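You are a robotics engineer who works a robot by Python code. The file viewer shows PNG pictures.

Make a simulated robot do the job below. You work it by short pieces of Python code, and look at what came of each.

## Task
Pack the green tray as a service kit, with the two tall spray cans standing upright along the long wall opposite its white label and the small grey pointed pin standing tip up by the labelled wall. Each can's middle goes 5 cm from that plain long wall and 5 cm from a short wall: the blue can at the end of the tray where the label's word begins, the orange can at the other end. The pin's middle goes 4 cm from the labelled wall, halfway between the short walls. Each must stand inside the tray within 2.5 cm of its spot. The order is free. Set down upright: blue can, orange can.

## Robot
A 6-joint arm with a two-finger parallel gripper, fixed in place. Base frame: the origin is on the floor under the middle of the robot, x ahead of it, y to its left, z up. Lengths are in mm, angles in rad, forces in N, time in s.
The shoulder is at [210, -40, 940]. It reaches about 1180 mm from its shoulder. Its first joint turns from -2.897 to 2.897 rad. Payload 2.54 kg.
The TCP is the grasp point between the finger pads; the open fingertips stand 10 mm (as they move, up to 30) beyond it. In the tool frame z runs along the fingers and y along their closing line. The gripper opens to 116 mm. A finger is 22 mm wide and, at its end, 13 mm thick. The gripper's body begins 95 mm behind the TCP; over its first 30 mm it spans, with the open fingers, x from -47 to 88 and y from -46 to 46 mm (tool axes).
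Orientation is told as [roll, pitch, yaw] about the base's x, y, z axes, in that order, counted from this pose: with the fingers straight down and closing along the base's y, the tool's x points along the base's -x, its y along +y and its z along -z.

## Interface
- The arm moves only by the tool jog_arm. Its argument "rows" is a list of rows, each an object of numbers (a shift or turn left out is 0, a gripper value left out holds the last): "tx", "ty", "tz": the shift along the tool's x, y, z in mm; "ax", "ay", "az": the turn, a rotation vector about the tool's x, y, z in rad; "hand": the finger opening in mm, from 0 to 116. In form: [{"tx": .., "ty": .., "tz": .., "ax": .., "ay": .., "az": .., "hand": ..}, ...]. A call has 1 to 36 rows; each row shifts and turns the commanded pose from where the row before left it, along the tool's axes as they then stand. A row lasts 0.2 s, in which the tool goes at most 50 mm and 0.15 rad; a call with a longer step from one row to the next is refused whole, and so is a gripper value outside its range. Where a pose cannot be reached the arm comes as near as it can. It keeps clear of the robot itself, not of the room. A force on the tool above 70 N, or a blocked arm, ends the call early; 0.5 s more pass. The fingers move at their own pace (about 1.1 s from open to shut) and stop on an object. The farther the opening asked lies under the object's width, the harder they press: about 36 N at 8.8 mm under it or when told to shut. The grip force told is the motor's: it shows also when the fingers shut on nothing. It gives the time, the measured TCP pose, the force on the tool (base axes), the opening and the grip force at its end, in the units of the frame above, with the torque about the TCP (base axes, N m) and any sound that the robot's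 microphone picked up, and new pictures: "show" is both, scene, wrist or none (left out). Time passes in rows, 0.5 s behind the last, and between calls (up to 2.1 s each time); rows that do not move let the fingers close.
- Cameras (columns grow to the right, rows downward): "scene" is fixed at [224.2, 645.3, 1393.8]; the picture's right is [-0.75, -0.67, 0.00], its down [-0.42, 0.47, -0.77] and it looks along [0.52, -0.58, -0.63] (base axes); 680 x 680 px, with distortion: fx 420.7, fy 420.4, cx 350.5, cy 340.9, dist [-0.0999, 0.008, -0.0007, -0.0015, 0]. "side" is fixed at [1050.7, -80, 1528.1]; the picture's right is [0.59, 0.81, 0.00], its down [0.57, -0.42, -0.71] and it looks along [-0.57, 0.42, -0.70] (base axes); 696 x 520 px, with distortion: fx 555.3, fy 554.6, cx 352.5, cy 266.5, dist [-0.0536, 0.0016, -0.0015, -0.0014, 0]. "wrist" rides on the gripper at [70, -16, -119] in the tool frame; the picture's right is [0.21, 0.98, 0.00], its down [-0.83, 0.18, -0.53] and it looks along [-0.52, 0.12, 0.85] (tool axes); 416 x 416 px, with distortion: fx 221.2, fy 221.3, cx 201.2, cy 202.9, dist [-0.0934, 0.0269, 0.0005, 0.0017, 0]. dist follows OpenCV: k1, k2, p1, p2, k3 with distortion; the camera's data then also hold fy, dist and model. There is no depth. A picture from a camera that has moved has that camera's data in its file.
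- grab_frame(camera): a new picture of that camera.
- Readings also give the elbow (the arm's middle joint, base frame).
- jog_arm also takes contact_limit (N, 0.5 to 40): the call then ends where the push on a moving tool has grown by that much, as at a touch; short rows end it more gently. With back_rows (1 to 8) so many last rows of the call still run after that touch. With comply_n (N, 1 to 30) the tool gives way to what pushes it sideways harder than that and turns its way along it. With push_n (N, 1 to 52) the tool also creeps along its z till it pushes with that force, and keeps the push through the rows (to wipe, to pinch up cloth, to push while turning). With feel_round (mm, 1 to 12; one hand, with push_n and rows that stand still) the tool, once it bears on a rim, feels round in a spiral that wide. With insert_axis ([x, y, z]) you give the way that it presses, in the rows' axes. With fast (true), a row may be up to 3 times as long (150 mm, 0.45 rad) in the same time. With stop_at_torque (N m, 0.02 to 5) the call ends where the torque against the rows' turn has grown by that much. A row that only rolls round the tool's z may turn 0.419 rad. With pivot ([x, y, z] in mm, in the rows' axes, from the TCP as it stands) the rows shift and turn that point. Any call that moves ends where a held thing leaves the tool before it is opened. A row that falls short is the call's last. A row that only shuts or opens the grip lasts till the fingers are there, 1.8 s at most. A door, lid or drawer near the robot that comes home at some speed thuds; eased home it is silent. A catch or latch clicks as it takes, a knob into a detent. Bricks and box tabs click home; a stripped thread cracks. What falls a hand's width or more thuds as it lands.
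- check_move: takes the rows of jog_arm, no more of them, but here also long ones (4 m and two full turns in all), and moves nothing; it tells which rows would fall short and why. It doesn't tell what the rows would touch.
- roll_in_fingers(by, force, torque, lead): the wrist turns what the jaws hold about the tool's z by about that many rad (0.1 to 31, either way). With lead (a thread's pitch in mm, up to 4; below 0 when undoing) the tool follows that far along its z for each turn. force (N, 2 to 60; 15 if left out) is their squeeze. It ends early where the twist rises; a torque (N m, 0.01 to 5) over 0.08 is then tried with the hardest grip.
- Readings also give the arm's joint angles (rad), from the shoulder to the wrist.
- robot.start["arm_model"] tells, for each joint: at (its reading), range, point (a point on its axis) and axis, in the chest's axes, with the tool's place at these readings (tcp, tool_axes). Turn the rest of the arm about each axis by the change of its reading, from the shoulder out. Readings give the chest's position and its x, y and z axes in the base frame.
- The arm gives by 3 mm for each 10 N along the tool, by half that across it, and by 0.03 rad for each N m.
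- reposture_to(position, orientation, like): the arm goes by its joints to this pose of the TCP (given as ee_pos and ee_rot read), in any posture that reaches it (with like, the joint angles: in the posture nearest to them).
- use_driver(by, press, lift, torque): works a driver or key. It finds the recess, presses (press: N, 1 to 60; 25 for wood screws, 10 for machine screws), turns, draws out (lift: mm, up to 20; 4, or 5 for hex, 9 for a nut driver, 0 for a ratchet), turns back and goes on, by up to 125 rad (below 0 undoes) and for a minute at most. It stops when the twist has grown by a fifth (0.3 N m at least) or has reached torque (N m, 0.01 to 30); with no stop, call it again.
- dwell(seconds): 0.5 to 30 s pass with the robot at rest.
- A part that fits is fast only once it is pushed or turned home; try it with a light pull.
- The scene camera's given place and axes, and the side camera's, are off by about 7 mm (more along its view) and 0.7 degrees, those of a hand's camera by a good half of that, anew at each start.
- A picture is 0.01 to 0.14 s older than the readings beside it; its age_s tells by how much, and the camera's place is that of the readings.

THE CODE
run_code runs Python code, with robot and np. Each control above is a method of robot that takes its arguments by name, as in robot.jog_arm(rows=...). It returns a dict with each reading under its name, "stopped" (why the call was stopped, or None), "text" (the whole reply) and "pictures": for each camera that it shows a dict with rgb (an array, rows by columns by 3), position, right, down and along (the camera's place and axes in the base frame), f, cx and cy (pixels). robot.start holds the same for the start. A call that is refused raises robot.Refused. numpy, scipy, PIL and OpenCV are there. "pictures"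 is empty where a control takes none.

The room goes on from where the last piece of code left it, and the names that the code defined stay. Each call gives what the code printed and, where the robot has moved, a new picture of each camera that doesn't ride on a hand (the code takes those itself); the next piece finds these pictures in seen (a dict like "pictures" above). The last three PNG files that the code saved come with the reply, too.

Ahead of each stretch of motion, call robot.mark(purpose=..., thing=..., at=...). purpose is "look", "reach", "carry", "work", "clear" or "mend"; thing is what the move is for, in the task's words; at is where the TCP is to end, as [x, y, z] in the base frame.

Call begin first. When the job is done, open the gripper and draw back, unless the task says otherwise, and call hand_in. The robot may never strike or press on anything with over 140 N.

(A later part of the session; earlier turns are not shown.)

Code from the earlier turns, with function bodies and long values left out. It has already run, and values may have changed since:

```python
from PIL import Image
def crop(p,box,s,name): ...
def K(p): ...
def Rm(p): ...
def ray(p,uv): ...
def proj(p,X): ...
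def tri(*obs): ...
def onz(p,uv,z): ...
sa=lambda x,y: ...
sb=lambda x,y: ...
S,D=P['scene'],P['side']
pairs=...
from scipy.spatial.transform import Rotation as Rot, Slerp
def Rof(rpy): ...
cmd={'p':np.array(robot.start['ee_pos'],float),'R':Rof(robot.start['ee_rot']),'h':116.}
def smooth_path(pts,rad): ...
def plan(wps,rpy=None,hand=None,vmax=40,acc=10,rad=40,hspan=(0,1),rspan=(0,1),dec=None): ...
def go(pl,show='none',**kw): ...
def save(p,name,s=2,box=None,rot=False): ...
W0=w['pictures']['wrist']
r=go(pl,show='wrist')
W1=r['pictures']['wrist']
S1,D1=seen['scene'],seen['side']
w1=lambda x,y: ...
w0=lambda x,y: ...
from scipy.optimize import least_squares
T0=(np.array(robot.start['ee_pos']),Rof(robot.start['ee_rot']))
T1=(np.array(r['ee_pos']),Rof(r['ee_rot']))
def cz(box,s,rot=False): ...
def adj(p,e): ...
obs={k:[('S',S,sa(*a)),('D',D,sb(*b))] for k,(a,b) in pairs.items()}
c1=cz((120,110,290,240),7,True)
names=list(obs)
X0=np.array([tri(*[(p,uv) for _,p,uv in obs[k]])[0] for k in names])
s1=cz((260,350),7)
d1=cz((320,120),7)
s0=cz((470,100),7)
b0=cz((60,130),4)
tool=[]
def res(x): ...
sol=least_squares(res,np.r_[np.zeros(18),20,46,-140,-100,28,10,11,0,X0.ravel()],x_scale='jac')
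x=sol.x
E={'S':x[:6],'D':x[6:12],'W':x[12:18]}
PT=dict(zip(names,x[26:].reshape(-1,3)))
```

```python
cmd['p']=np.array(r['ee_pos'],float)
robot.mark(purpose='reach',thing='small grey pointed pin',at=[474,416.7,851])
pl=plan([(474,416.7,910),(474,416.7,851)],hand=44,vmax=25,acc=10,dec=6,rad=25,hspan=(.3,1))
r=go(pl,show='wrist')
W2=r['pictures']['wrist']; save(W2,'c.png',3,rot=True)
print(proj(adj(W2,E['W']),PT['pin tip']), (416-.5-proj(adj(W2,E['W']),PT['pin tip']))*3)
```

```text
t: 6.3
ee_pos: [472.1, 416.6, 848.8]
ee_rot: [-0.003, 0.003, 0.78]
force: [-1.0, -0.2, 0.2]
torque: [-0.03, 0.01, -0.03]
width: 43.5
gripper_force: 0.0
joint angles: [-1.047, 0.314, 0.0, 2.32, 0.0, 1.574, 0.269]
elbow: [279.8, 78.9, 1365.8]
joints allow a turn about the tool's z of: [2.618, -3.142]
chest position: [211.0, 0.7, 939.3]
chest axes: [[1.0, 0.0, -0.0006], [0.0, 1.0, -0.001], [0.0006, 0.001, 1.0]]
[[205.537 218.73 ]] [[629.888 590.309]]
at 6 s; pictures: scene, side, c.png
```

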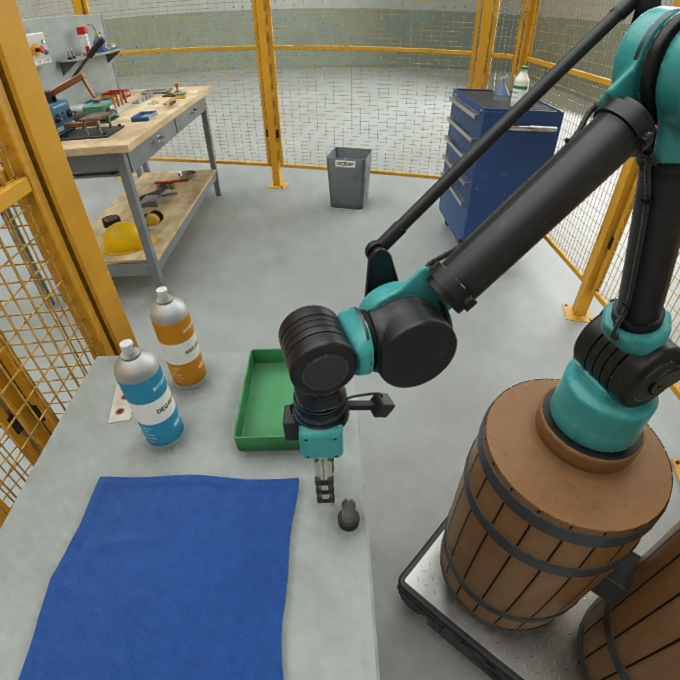

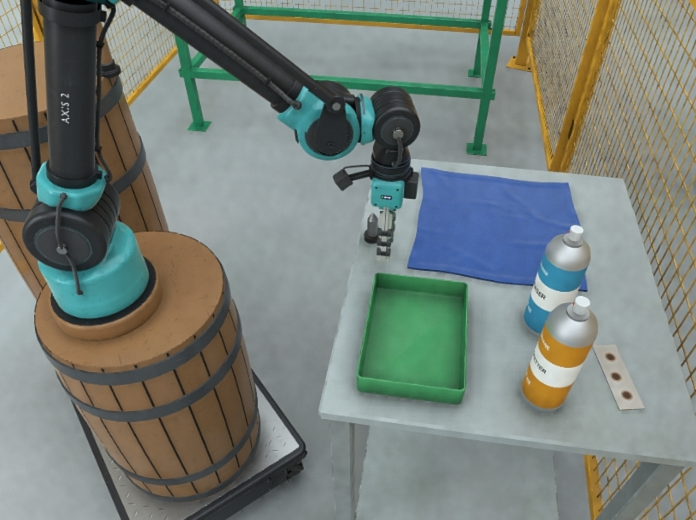

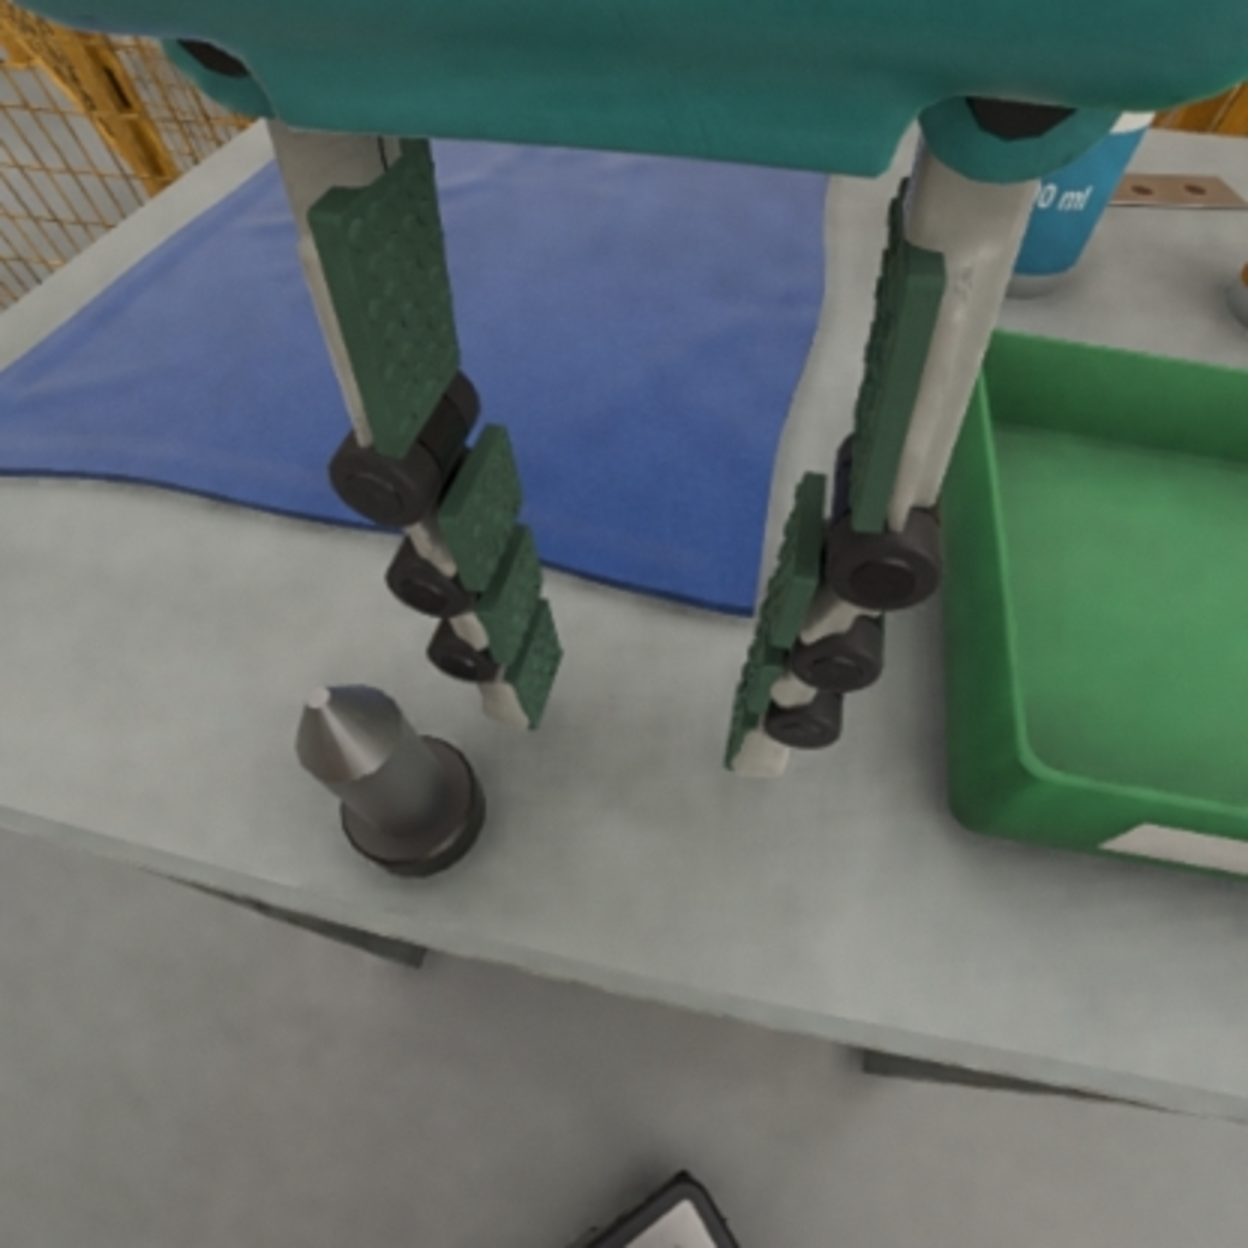

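```python
S2,D2=seen['scene'],seen['side']
W2b=robot.grab_frame(camera='wrist')['pictures']['wrist']
save(S2,'a.png',7,box=(280,430,400,550))
save(D2,'b.png',7,box=(320,170,440,290))
save(W2b,'c.png',7,box=(210,100,350,220),rot=True)
print(onz(adj(W2,E['W']),w1(318,697),865.4))
```

```text
[418.  426.9 865.4]
at 6 s; pictures: a.png, b.png, c.png
```

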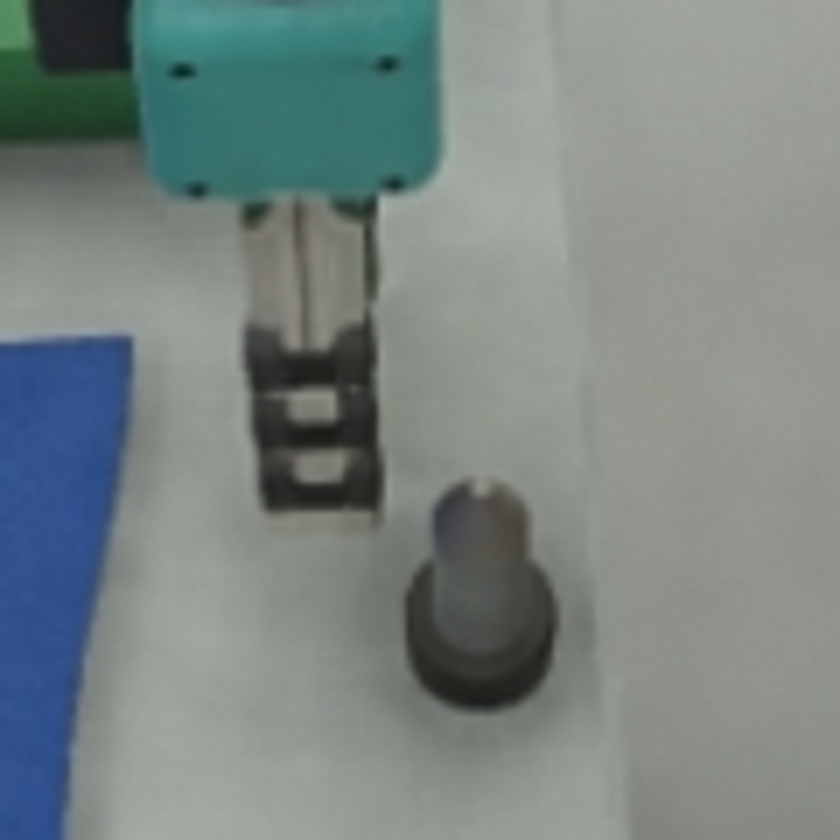

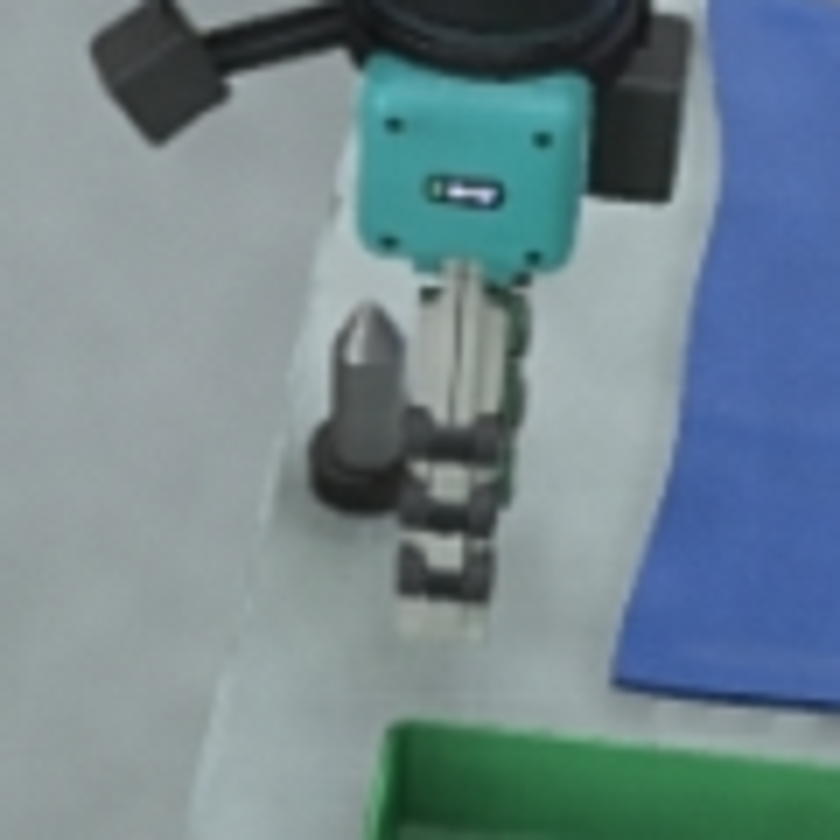

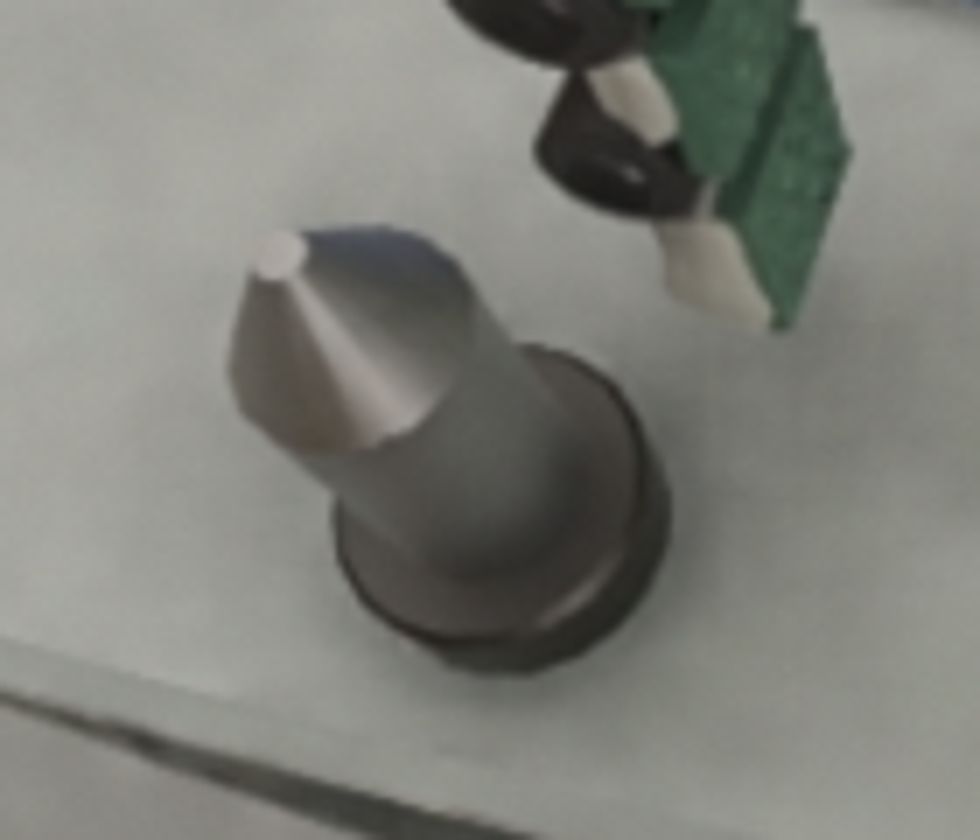

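```python
s2=cz((280,430),7);d2=cz((320,170),7);c2=cz((210,100,350,220),7,True)
A=lambda p,c:adj(p,E[c])
tip,e=tri((A(S2,'S'),s2(482,488)),(A(D2,'D'),d2(368,302)),(A(W2b,'W'),c2(281,255)));print(tip,e)
T2=(np.array(r['ee_pos']),Rof(r['ee_rot']))
print('in tool',T2[1].T@(tip-T2[0]))
from PIL import ImageDraw
def circ(c,rad,z): 
    t=np.linspace(0,2*np.pi,60);return np.c_[c[0]+rad*np.cos(t),c[1]+rad*np.sin(t),np.full(60,z)]
def over(p,curves,name,box,s,rot=False):
    im=Image.fromarray(p['rgb']).crop(box);im=im.resize((im.width*s,im.height*s),Image.BICUBIC);d=ImageDraw.Draw(im)
    for cu in curves:
        uv=(proj(p,cu)+.5-np.array(box[:2]))*s; d.line([tuple(q) for q in uv],fill=(255,0,0),width=1)
    (im.rotate(180) if rot else im).save(name)
cs=[circ(tip,16,803),circ(tip,16,815),circ(tip,10,815),circ(tip,10,850),circ(tip,2,865)]
over(A(W2b,'W'),cs,'c.png',(210,100,350,220),7,True)
for k in('blue top','orange top'): cs+=[circ(PT[k],33,803),circ(PT[k],33,960),circ(PT[k],9,1011)]
over(A(S2,'S'),cs,'a.png',(90,270,380,550),4)
over(A(D2,'D'),cs,'b.png',(330,200,660,440),4)
```

```text
[417.2 428.1 864.8] [0.4, 0.9, 1.0]
in tool [ 30.989  46.738 -16.047]
at 6 s; pictures: c.png, a.png, b.png
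```

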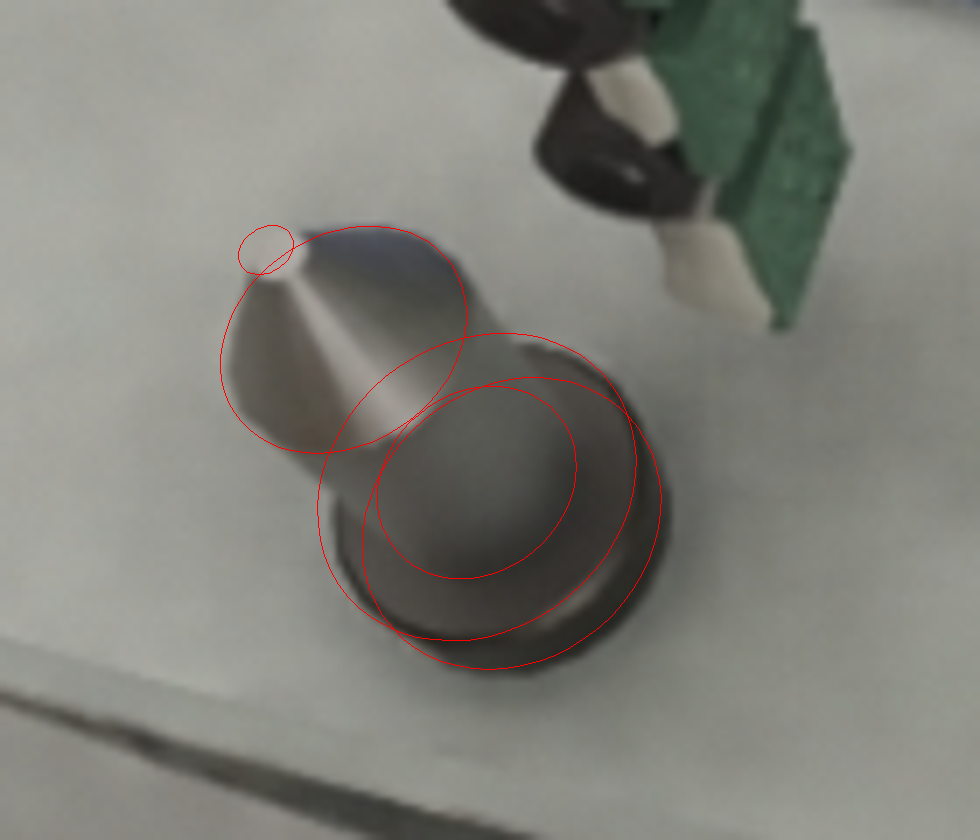

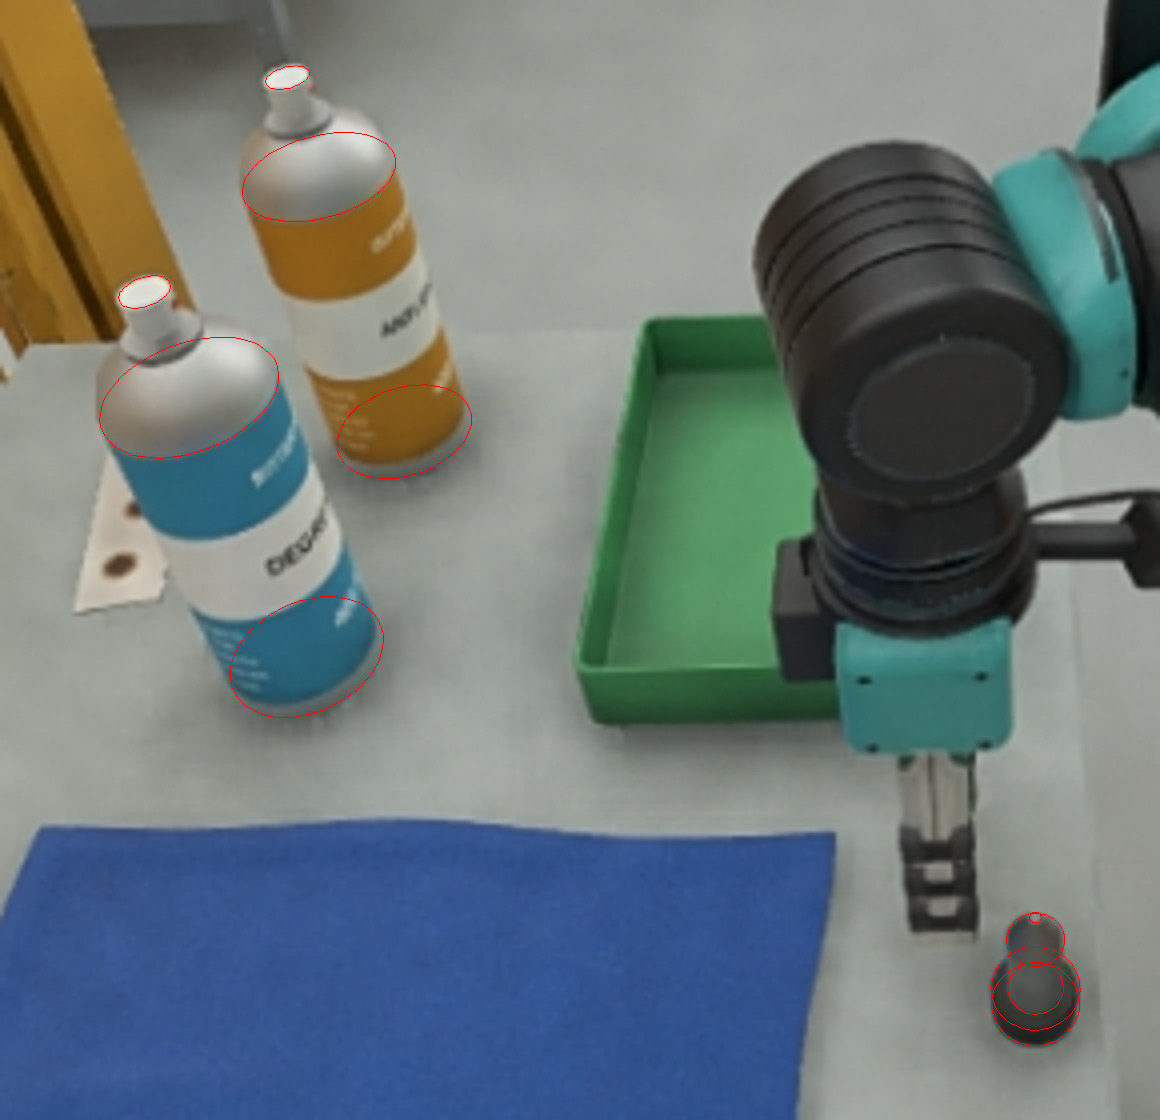

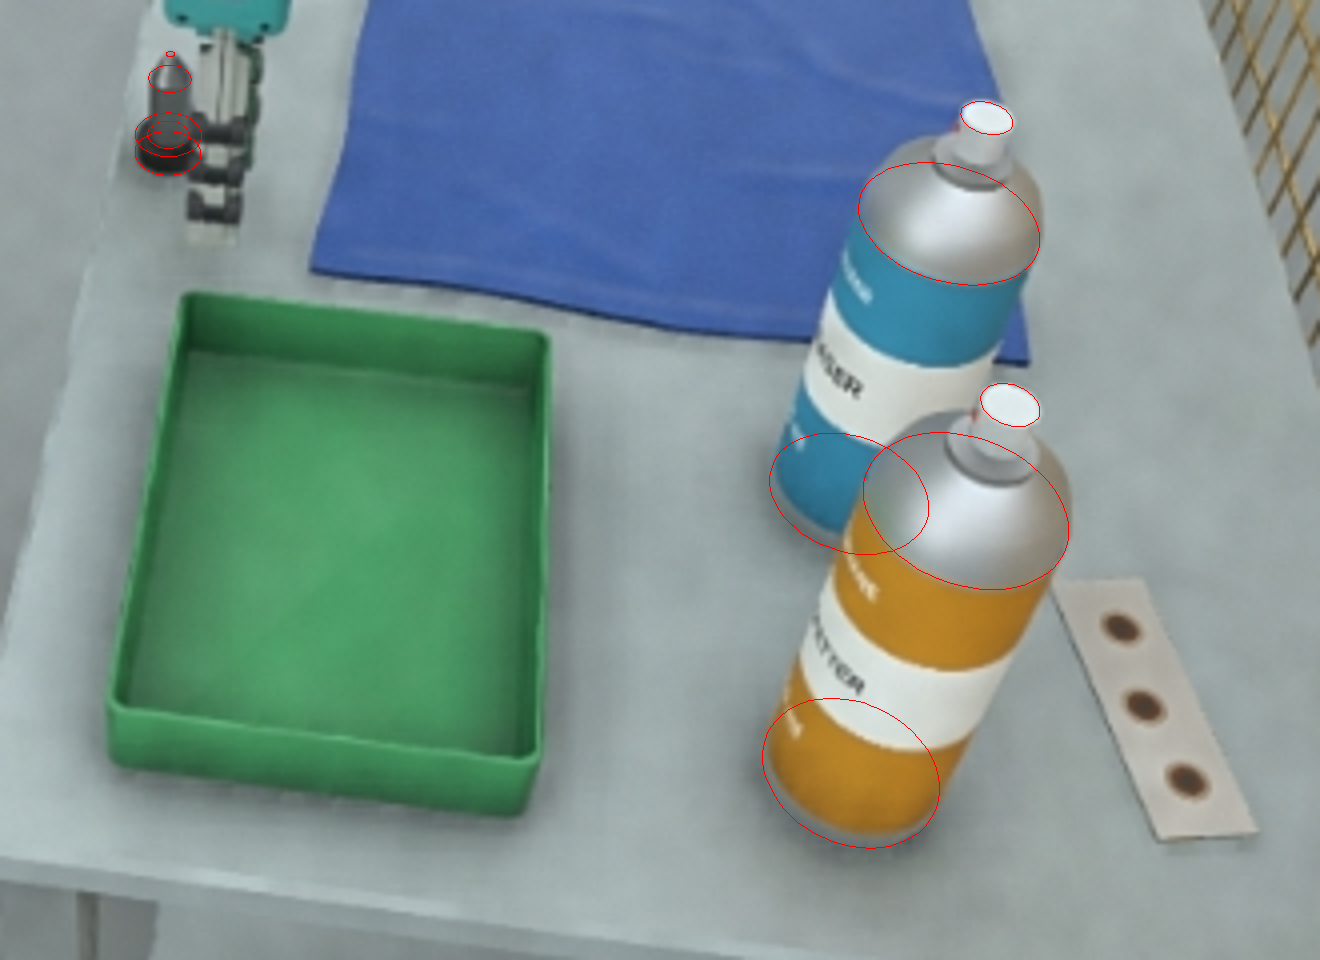

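```python
cmd['p']=np.array([473,416.7,848.5])
robot.mark(purpose='mend',thing='small grey pointed pin',at=[417.6,427.7,850])
pl=plan([(473,416.7,912),(417.6,427.7,912),(417.6,427.7,850)],vmax=22,acc=10,dec=6,rad=24)
print(len(pl[0]))
r=go(pl,show='wrist')
W3=r['pictures']['wrist']; save(W3,'c.png',3,rot=True)
print((416-.5-proj(A(W3,'W'),tip))*3)
```

```text
11
t: 8.9
ee_pos: [418.2, 428.3, 849.8]
ee_rot: [-0.003, 0.003, 0.78]
force: [-0.2, -0.8, 0.8]
torque: [-0.01, 0.01, 0.02]
width: 43.5
gripper_force: 0.1
joint angles: [-1.154, 0.286, 0.0, 2.328, 0.0, 1.574, 0.375]
elbow: [259.1, 74.8, 1366.2]
joints allow a turn about the tool's z of: [2.618, -3.316]
chest position: [211.0, 0.7, 939.3]
chest axes: [[1.0, 0.0, -0.0006], [0.0, 1.0, -0.001], [0.0006, 0.001, 1.0]]
[[628.955 601.172]]
at 9 s; pictures: scene, side, c.png
```

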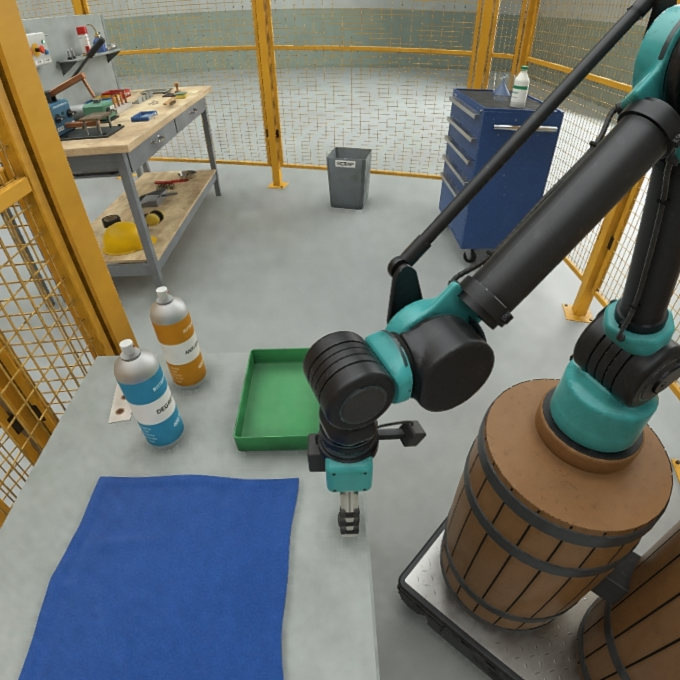

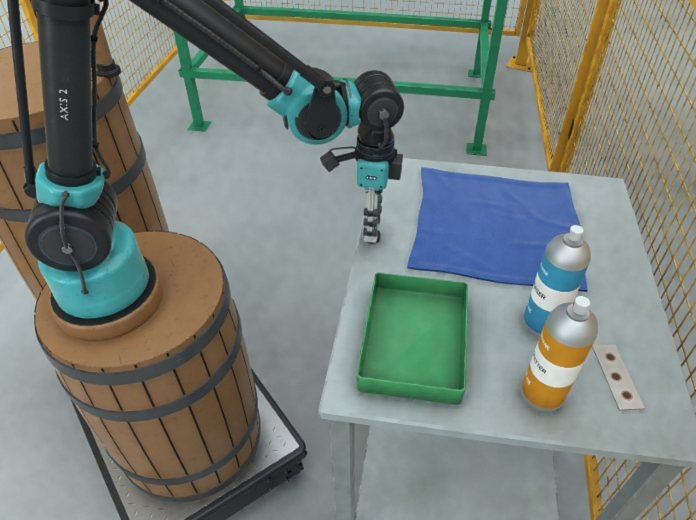

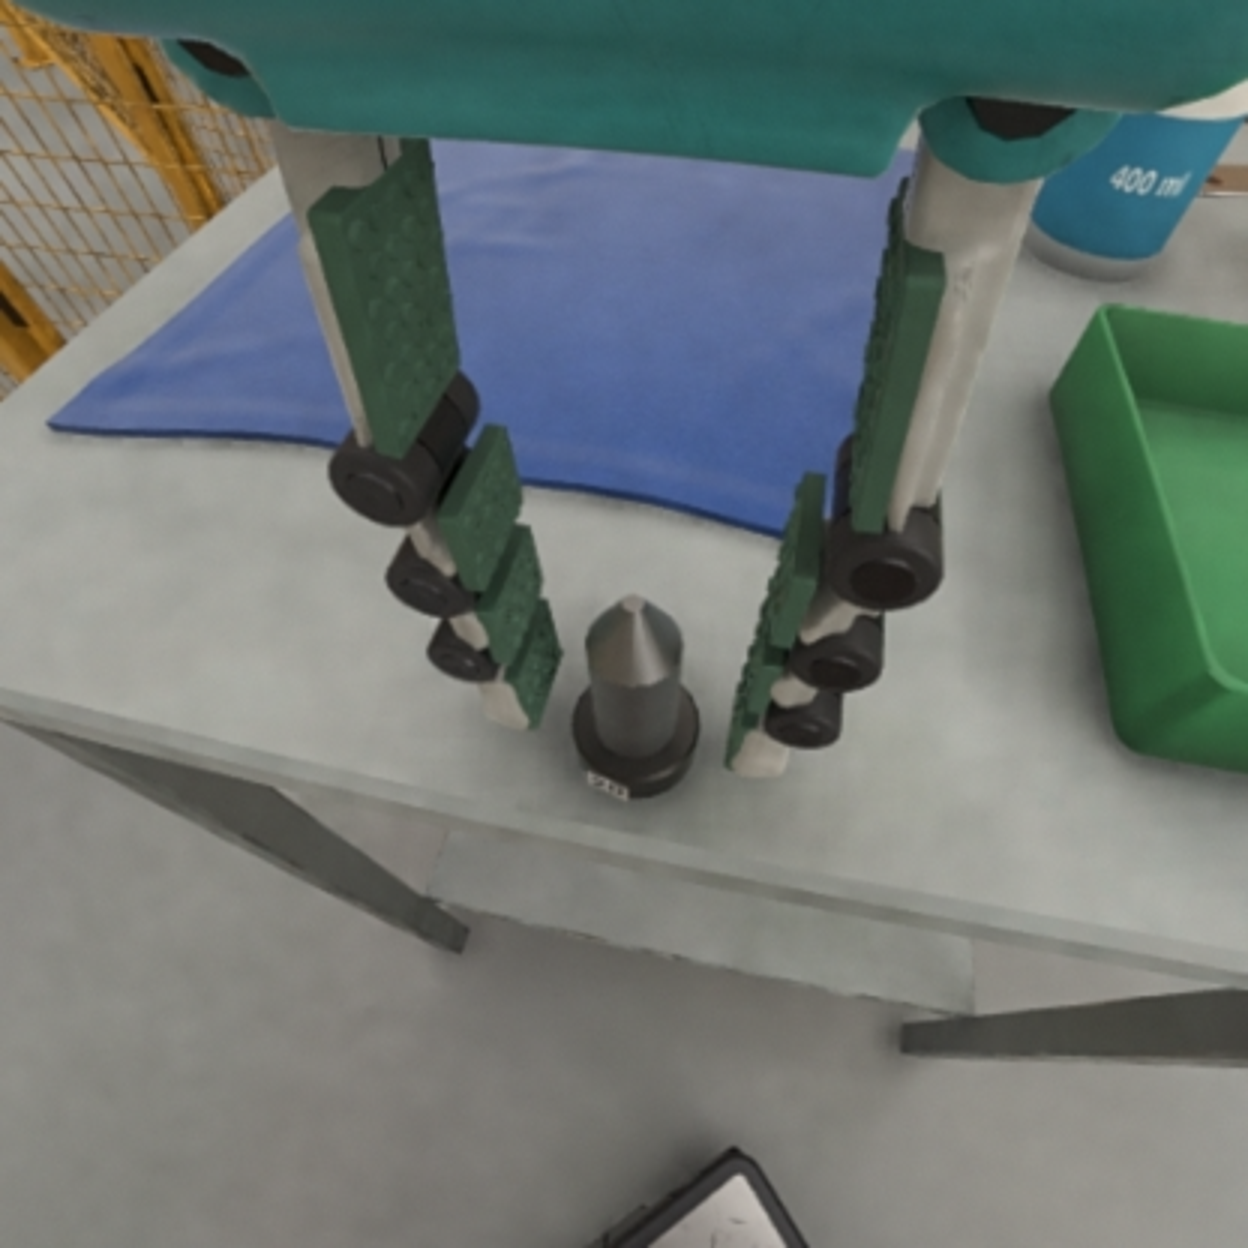

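```python
Aa,Bb,Cc,Dd=[PT[k][:2] for k in('rim near-label','rim near-plain','rim far-plain','rim far-label')]
ctr=(Aa+Bb+Cc+Dd)/4;u=(Bb-Aa+Cc-Dd);u/=np.linalg.norm(u);v=np.array([-u[1],u[0]])
spot={'pin':ctr-38.5*u,'blue':ctr+28.5*u+58*v,'orange':ctr+28.5*u-58*v};print(ctr,u,spot)
robot.mark(purpose='reach',thing='small grey pointed pin',at=[417.6,427.7,850])
r=robot.jog_arm(rows=[{'hand':12.5}],show='wrist');cmd['h']=12.5;print(r['text'])
save(r['pictures']['wrist'],'b.png',2,rot=True)
if 15<r['width']<23:
    sp=spot['pin']
    robot.mark(purpose='carry',thing='small grey pointed pin',at=[float(sp[0]),float(sp[1]),853])
    pl=plan([(417.6,427.7,925),(*sp,925),(*sp,864)],vmax=36,acc=9,dec=7,rad=35)
    r=go(pl,show='wrist');W4=r['pictures']['wrist'];save(W4,'c.png',3,rot=True)
```

```text
[656.932 330.554] [0.712 0.702] {'pin': array([629.528, 303.512]), 'blue': array([636.479, 391.856]), 'orange': array([717.957, 309.289])}
t: 10.4
ee_pos: [419.0, 428.1, 848.6]
ee_rot: [-0.003, 0.0, 0.778]
force: [0.0, -0.7, 0.8]
mean force: [-0.02, -0.27, 0.74]
torque: [-0.04, 0.05, -0.03]
width: 19.8
gripper_force: 21.0
joint angles: [-1.154, 0.283, 0.0, 2.328, -0.003, 1.571, 0.375]
elbow: [259.2, 73.3, 1368.5]
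joints allow a turn about the tool's z of: [2.618, -3.316]
chest position: [211.0, 0.6, 939.3]
chest axes: [[1.0, 0.0, -0.0006], [0.0, 1.0, -0.0009], [0.0006, 0.0009, 1.0]]
t: 13.8
ee_pos: [629.1, 302.1, 864.4]
ee_rot: [-0.002, -0.002, 0.778]
force: [-0.2, -0.3, -1.6]
torque: [0.03, 0.03, 0.0]
width: 19.8
gripper_force: 21.4
joint angles: [-0.686, 0.312, 0.0, 2.265, -0.002, 1.567, -0.091]
elbow: [315.6, 45.5, 1364.3]
joints allow a turn about the tool's z of: [2.967, -2.793]
chest position: [211.1, 0.4, 939.2]
chest axes: [[1.0, -0.0001, -0.0008], [0.0001, 1.0, -0.0007], [0.0008, 0.0007, 1.0]]
at 14 s; pictures: scene, side, b.png, c.png
```

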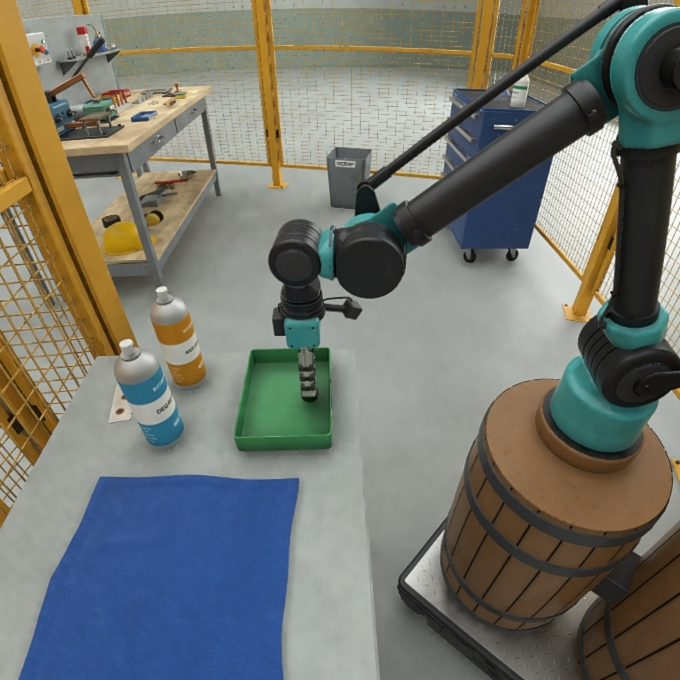

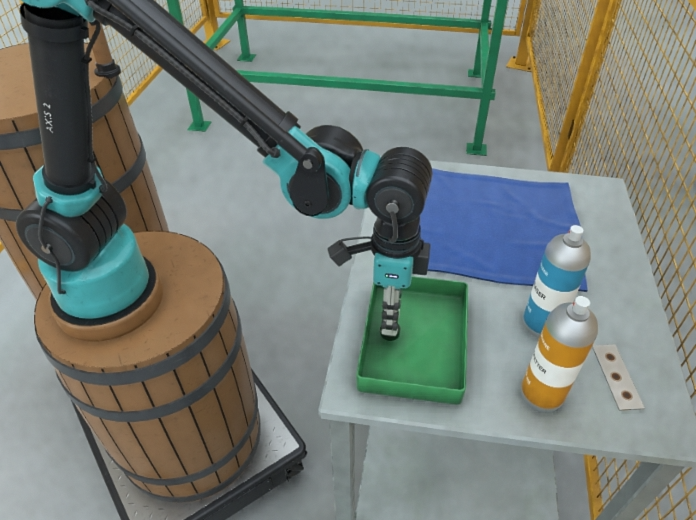

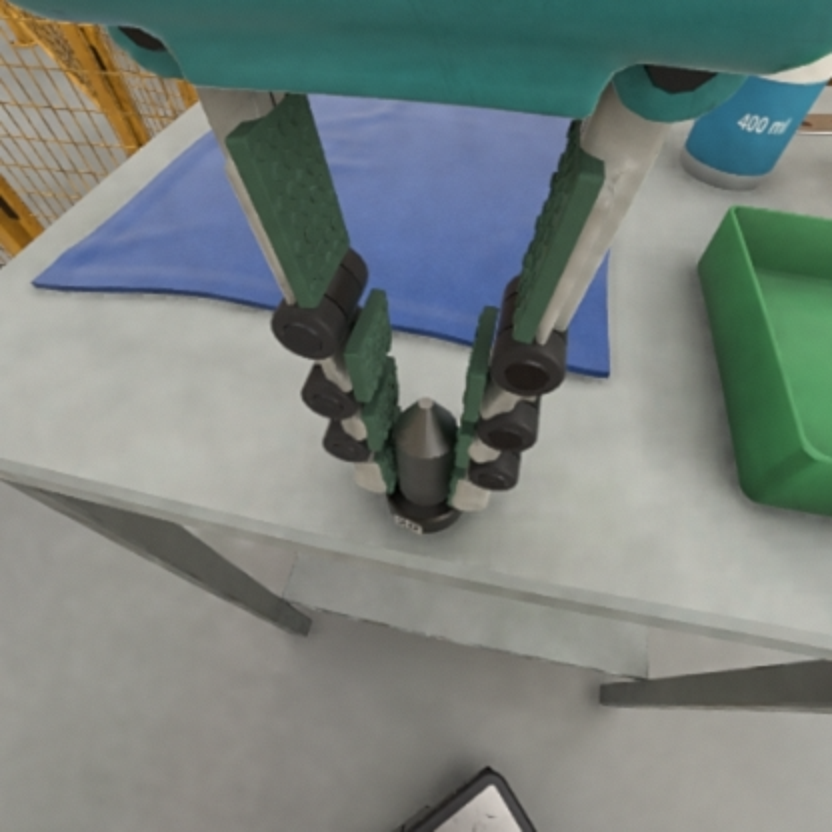

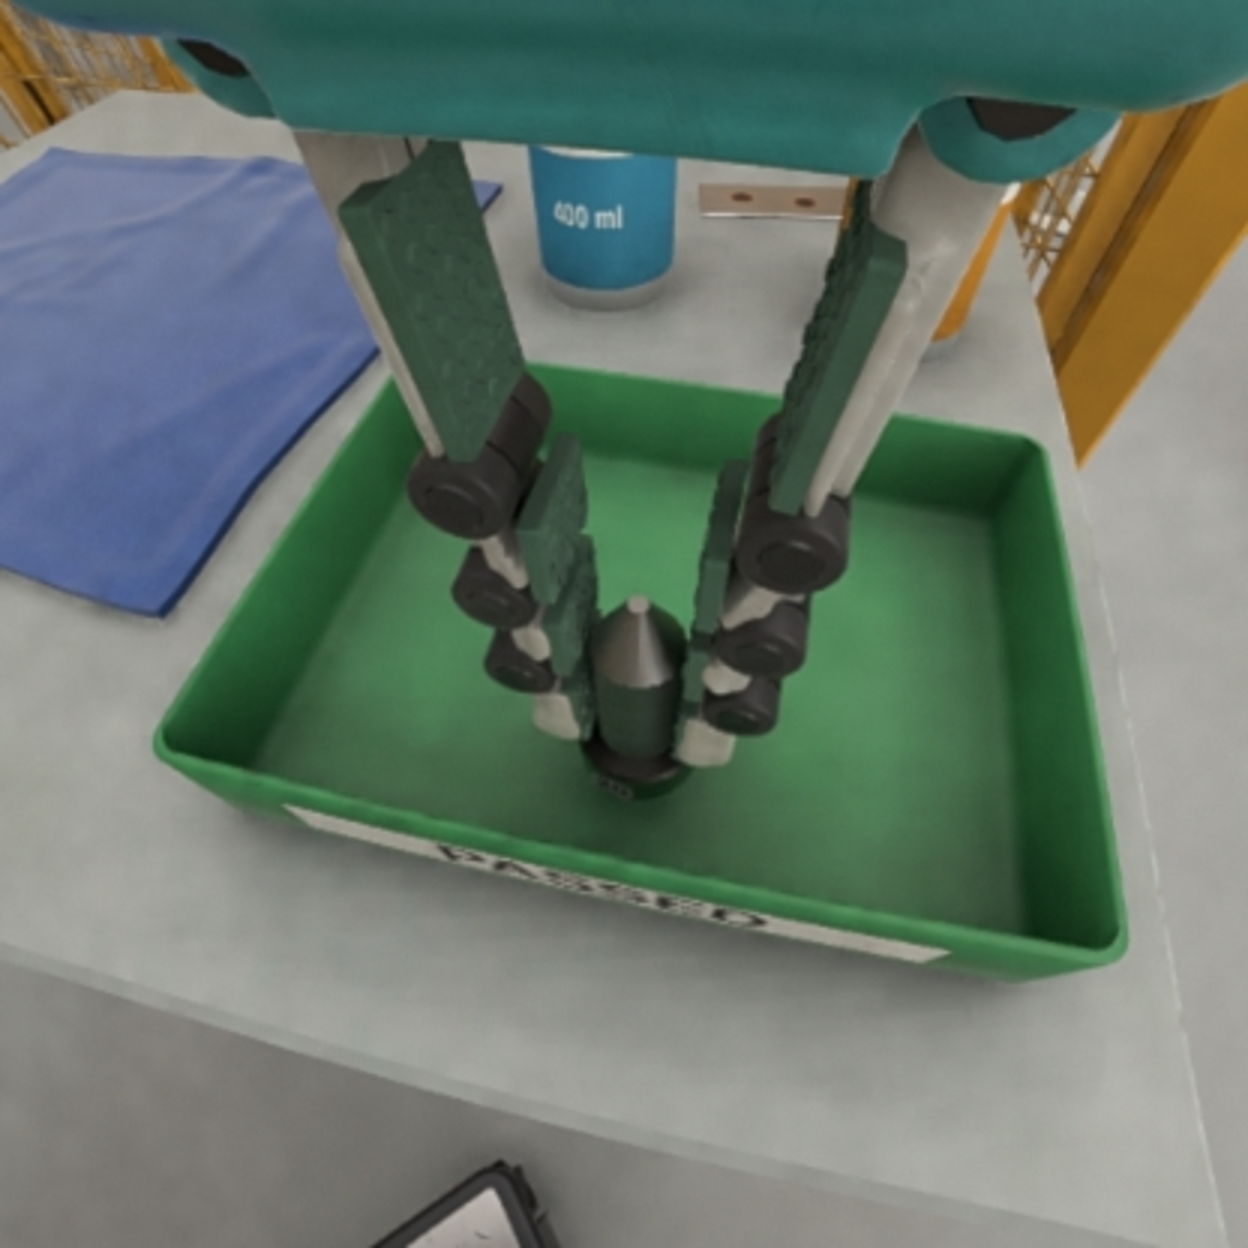

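```python
for q in [(160,745),(1118,950),(1038,440)]: print(onz(A(W4,'W'),w1(*q),840))
r=robot.jog_arm(rows=[{'tz':4},{'tz':3}]+[{'tz':1.5}]*8,contact_limit=3,show='wrist');print(r['text'],r['stopped'])
save(r['pictures']['wrist'],'c.png',2,rot=True)
```

```text
[528.3 354.5 840. ]
[680.2 201.8 840. ]
[790.4 311.  840. ]
t: 15.6
ee_pos: [629.9, 302.6, 853.8]
ee_rot: [-0.002, -0.002, 0.778]
force: [-0.8, 0.2, -1.2]
torque: [-0.03, 0.0, 0.01]
width: 19.8
gripper_force: 21.6
joint angles: [-0.686, 0.33, 0.0, 2.292, -0.002, 1.567, -0.091]
elbow: [321.0, 54.7, 1360.2]
joints allow a turn about the tool's z of: [2.967, -2.793]
chest position: [211.1, 0.5, 939.2]
chest axes: [[1.0, 0.0, -0.0008], [0.0, 1.0, -0.0007], [0.0008, 0.0007, 1.0]]
stopped in row 6: the force on the tool changed by as much as was asked; the commanded pose now lies on the row's line, as far along as the tool got stopped in row 6: the force on the tool changed by as much as was asked; the commanded pose now lies on the row's line, as far along as the tool got
at 16 s; pictures: scene, side, c.png
```

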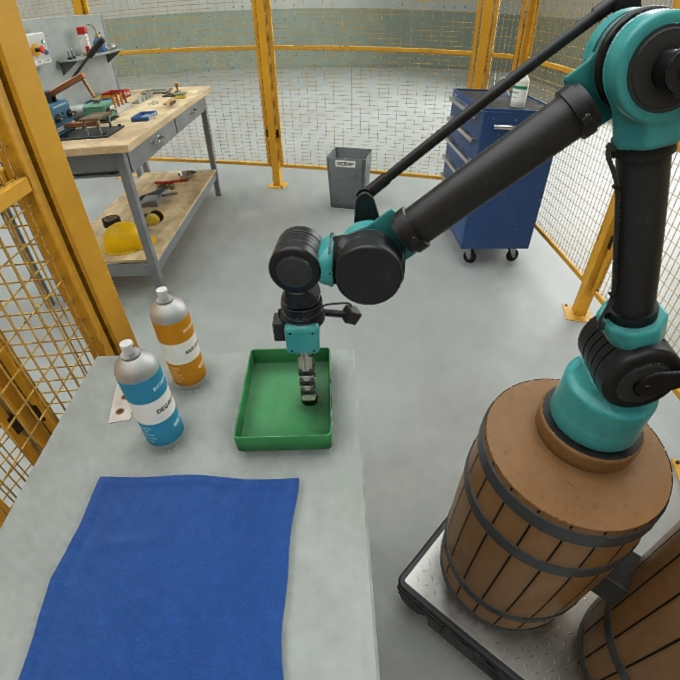

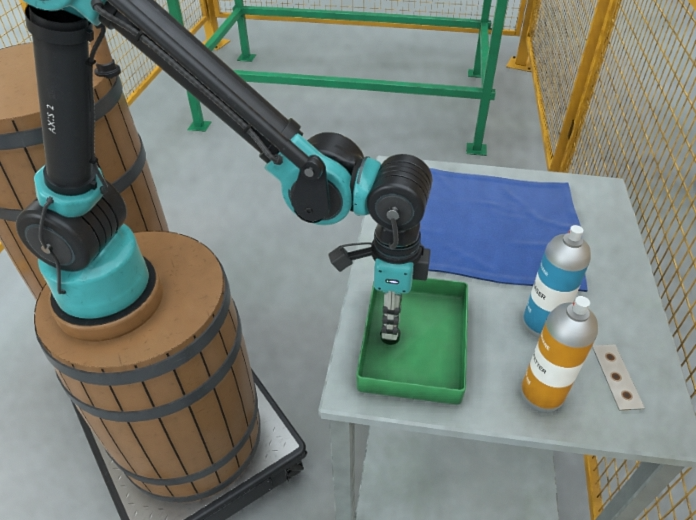

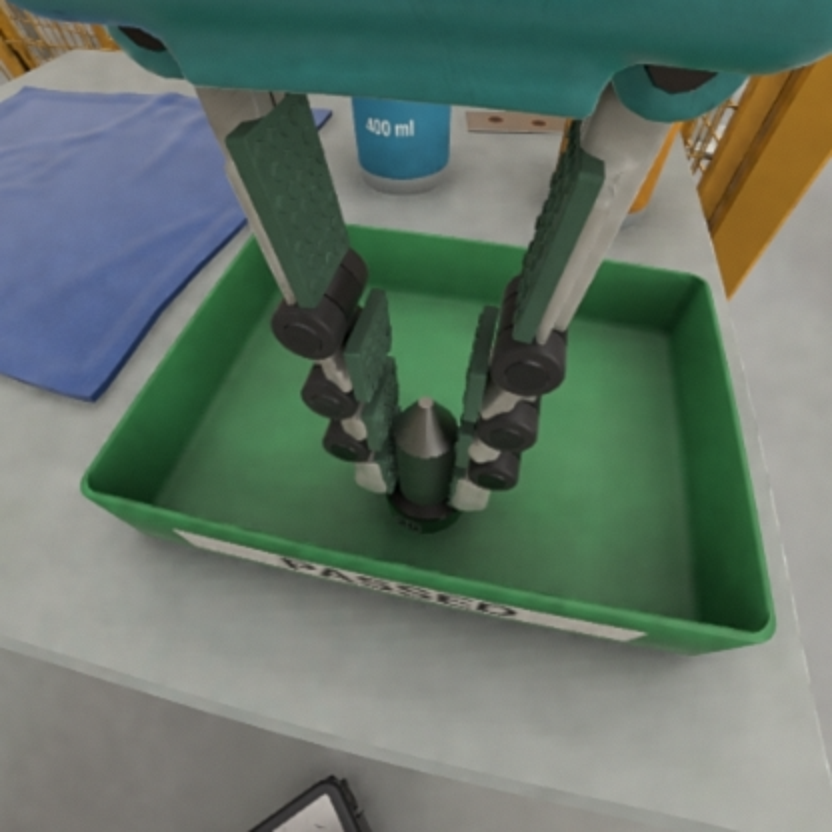

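```python
cmd['p']=np.array([*spot['pin'],853.6])
robot.mark(purpose='clear',thing='small grey pointed pin',at=[629.5,303.5,853.6])
r=robot.jog_arm(rows=[{'hand':42}]);cmd['h']=42.;print(r['width'],r['force'])
bl=PT['blue top'][:2]
robot.mark(purpose='reach',thing='blue can',at=[float(bl[0]),float(bl[1]),942])
pl=plan([(*spot['pin'],950),(690,410,1065),(*bl,1058)],hand=100,vmax=40,acc=10,dec=9,rad=[45,70],hspan=(.3,.8))
r=go(pl,show='wrist');W5=r['pictures']['wrist']
cs=[circ(bl,33,803),circ(bl,33,960),circ(bl,9,1011)]
over(A(W5,'W'),cs,'c.png',(0,0,416,416),3,True)
```

```text
41.9 [-0.3, 0.6, 0.2]
t: 19.9
ee_pos: [757.7, 528.2, 1058.4]
ee_rot: [-0.004, 0.001, 0.779]
force: [-0.1, 0.0, 0.0]
torque: [-0.03, 0.01, -0.05]
width: 99.9
gripper_force: 0.0
joint angles: [-0.806, 0.716, 0.0, 1.497, -0.005, 1.567, 0.026]
elbow: [412.1, 169.9, 1275.3]
joints allow a turn about the tool's z of: [2.967, -2.967]
chest position: [210.3, 1.1, 939.1]
chest axes: [[1.0, 0.0, -0.0009], [0.0, 1.0, -0.0014], [0.0009, 0.0014, 1.0]]
at 20 s; pictures: scene, side, c.png
```

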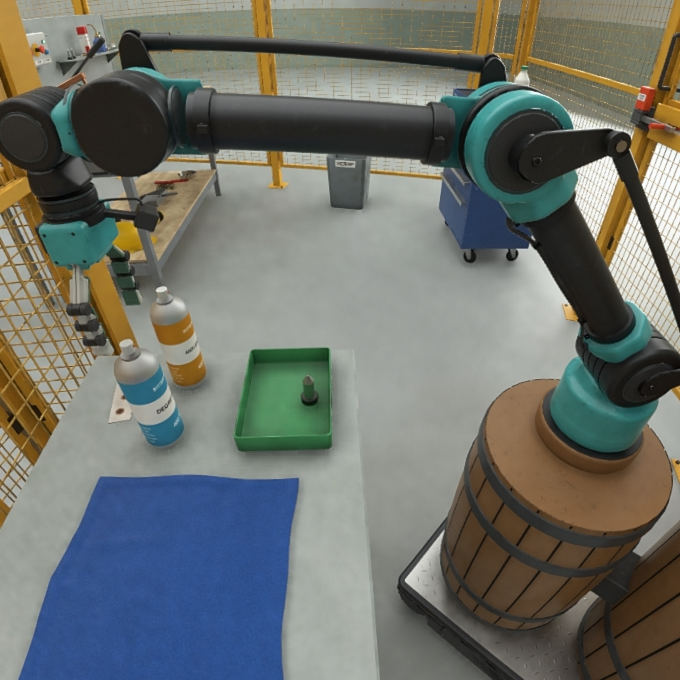

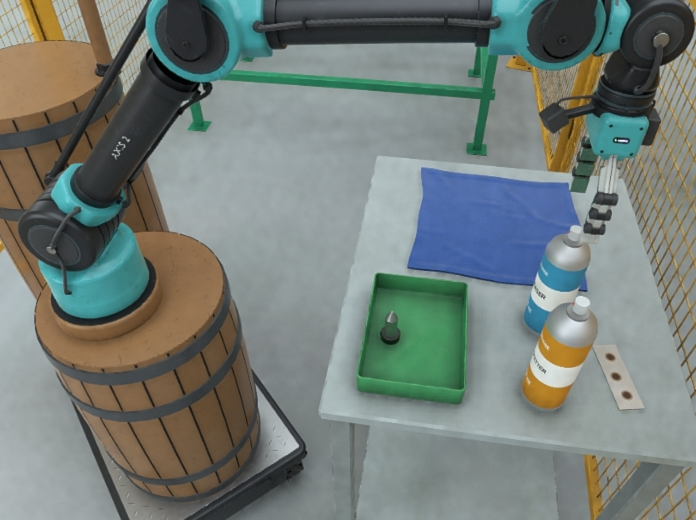

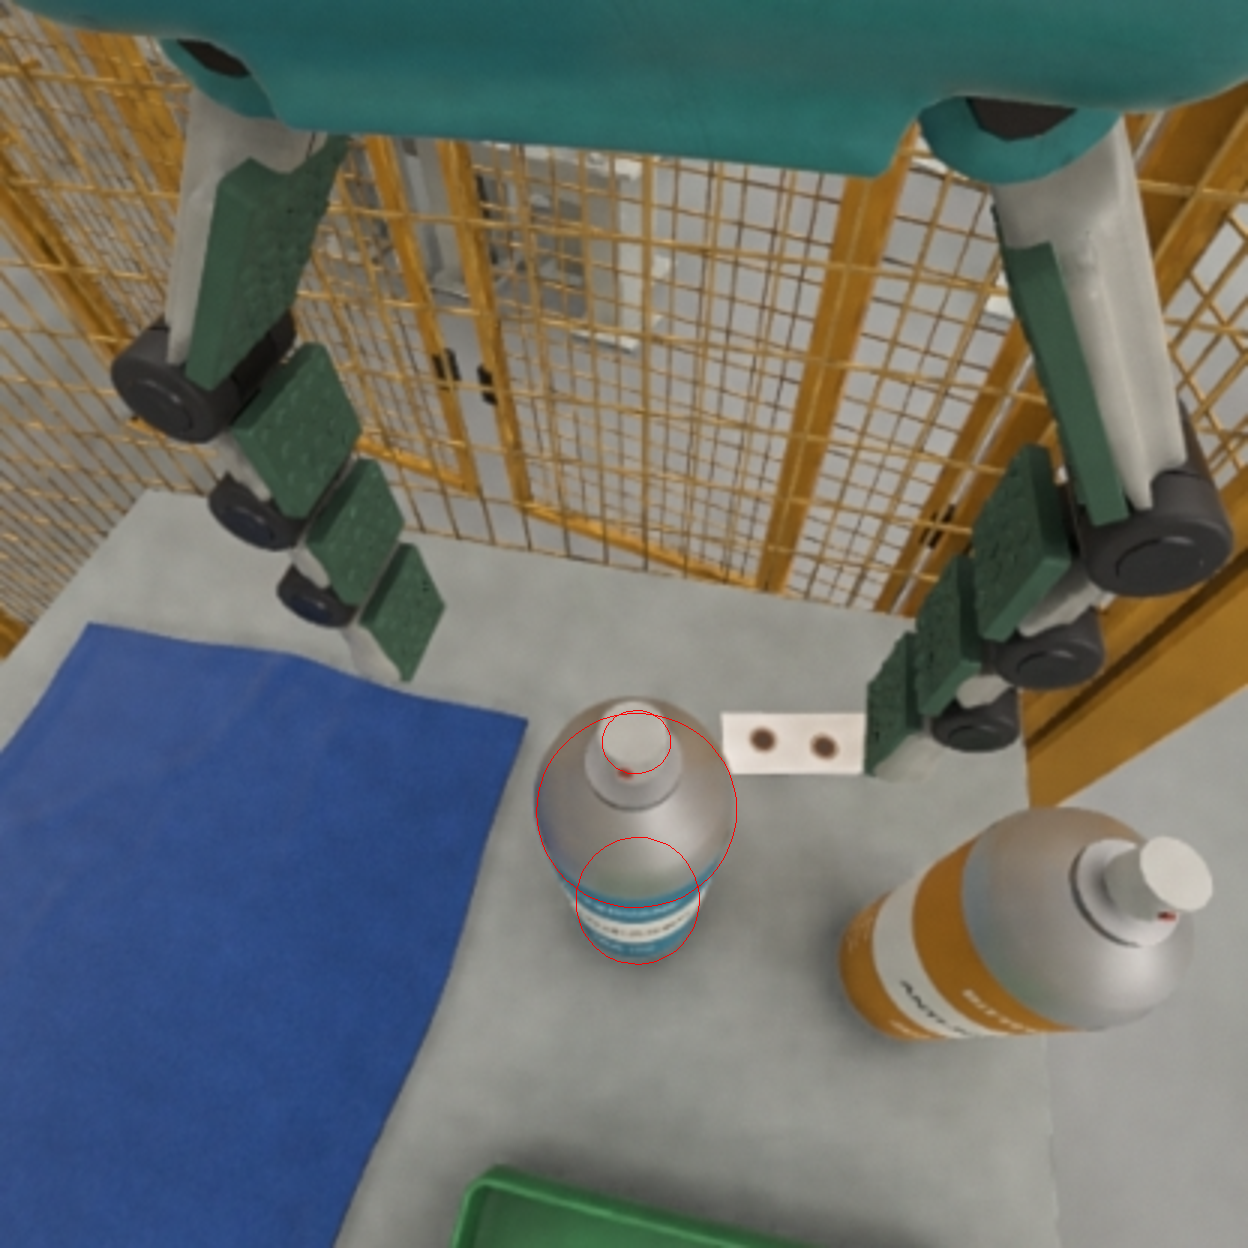

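```python
b2=onz(A(W5,'W'),w1(636,736),1011);o2=onz(A(W5,'W'),w1(1176,873),1011.5);print(b2,o2)
bl=(bl+2*b2[:2])/3
pl=plan([(*bl,941)],vmax=30,acc=10,dec=7)
r=go(pl,show='wrist');W6=r['pictures']['wrist']
cs=[circ(bl,33,803),circ(bl,33,960),circ(bl,9,1011)]
over(A(W6,'W'),cs,'c.png',(0,0,416,416),2,True)
```

```text
[ 758.  529. 1011.] [ 850.3  423.1 1011.5]
t: 22.0
ee_pos: [758.4, 527.9, 939.4]
ee_rot: [-0.004, -0.001, 0.779]
force: [-0.9, -0.7, 0.2]
torque: [-0.01, 0.0, -0.01]
width: 99.9
gripper_force: 0.1
joint angles: [-0.805, 0.742, 0.0, 1.78, -0.005, 1.566, 0.024]
elbow: [419.1, 178.2, 1267.8]
joints allow a turn about the tool's z of: [2.967, -2.967]
chest position: [210.3, 1.1, 939.1]
chest axes: [[1.0, 0.0, -0.0009], [0.0, 1.0, -0.0014], [0.0009, 0.0014, 1.0]]
at 22 s; pictures: scene, side, c.png
```

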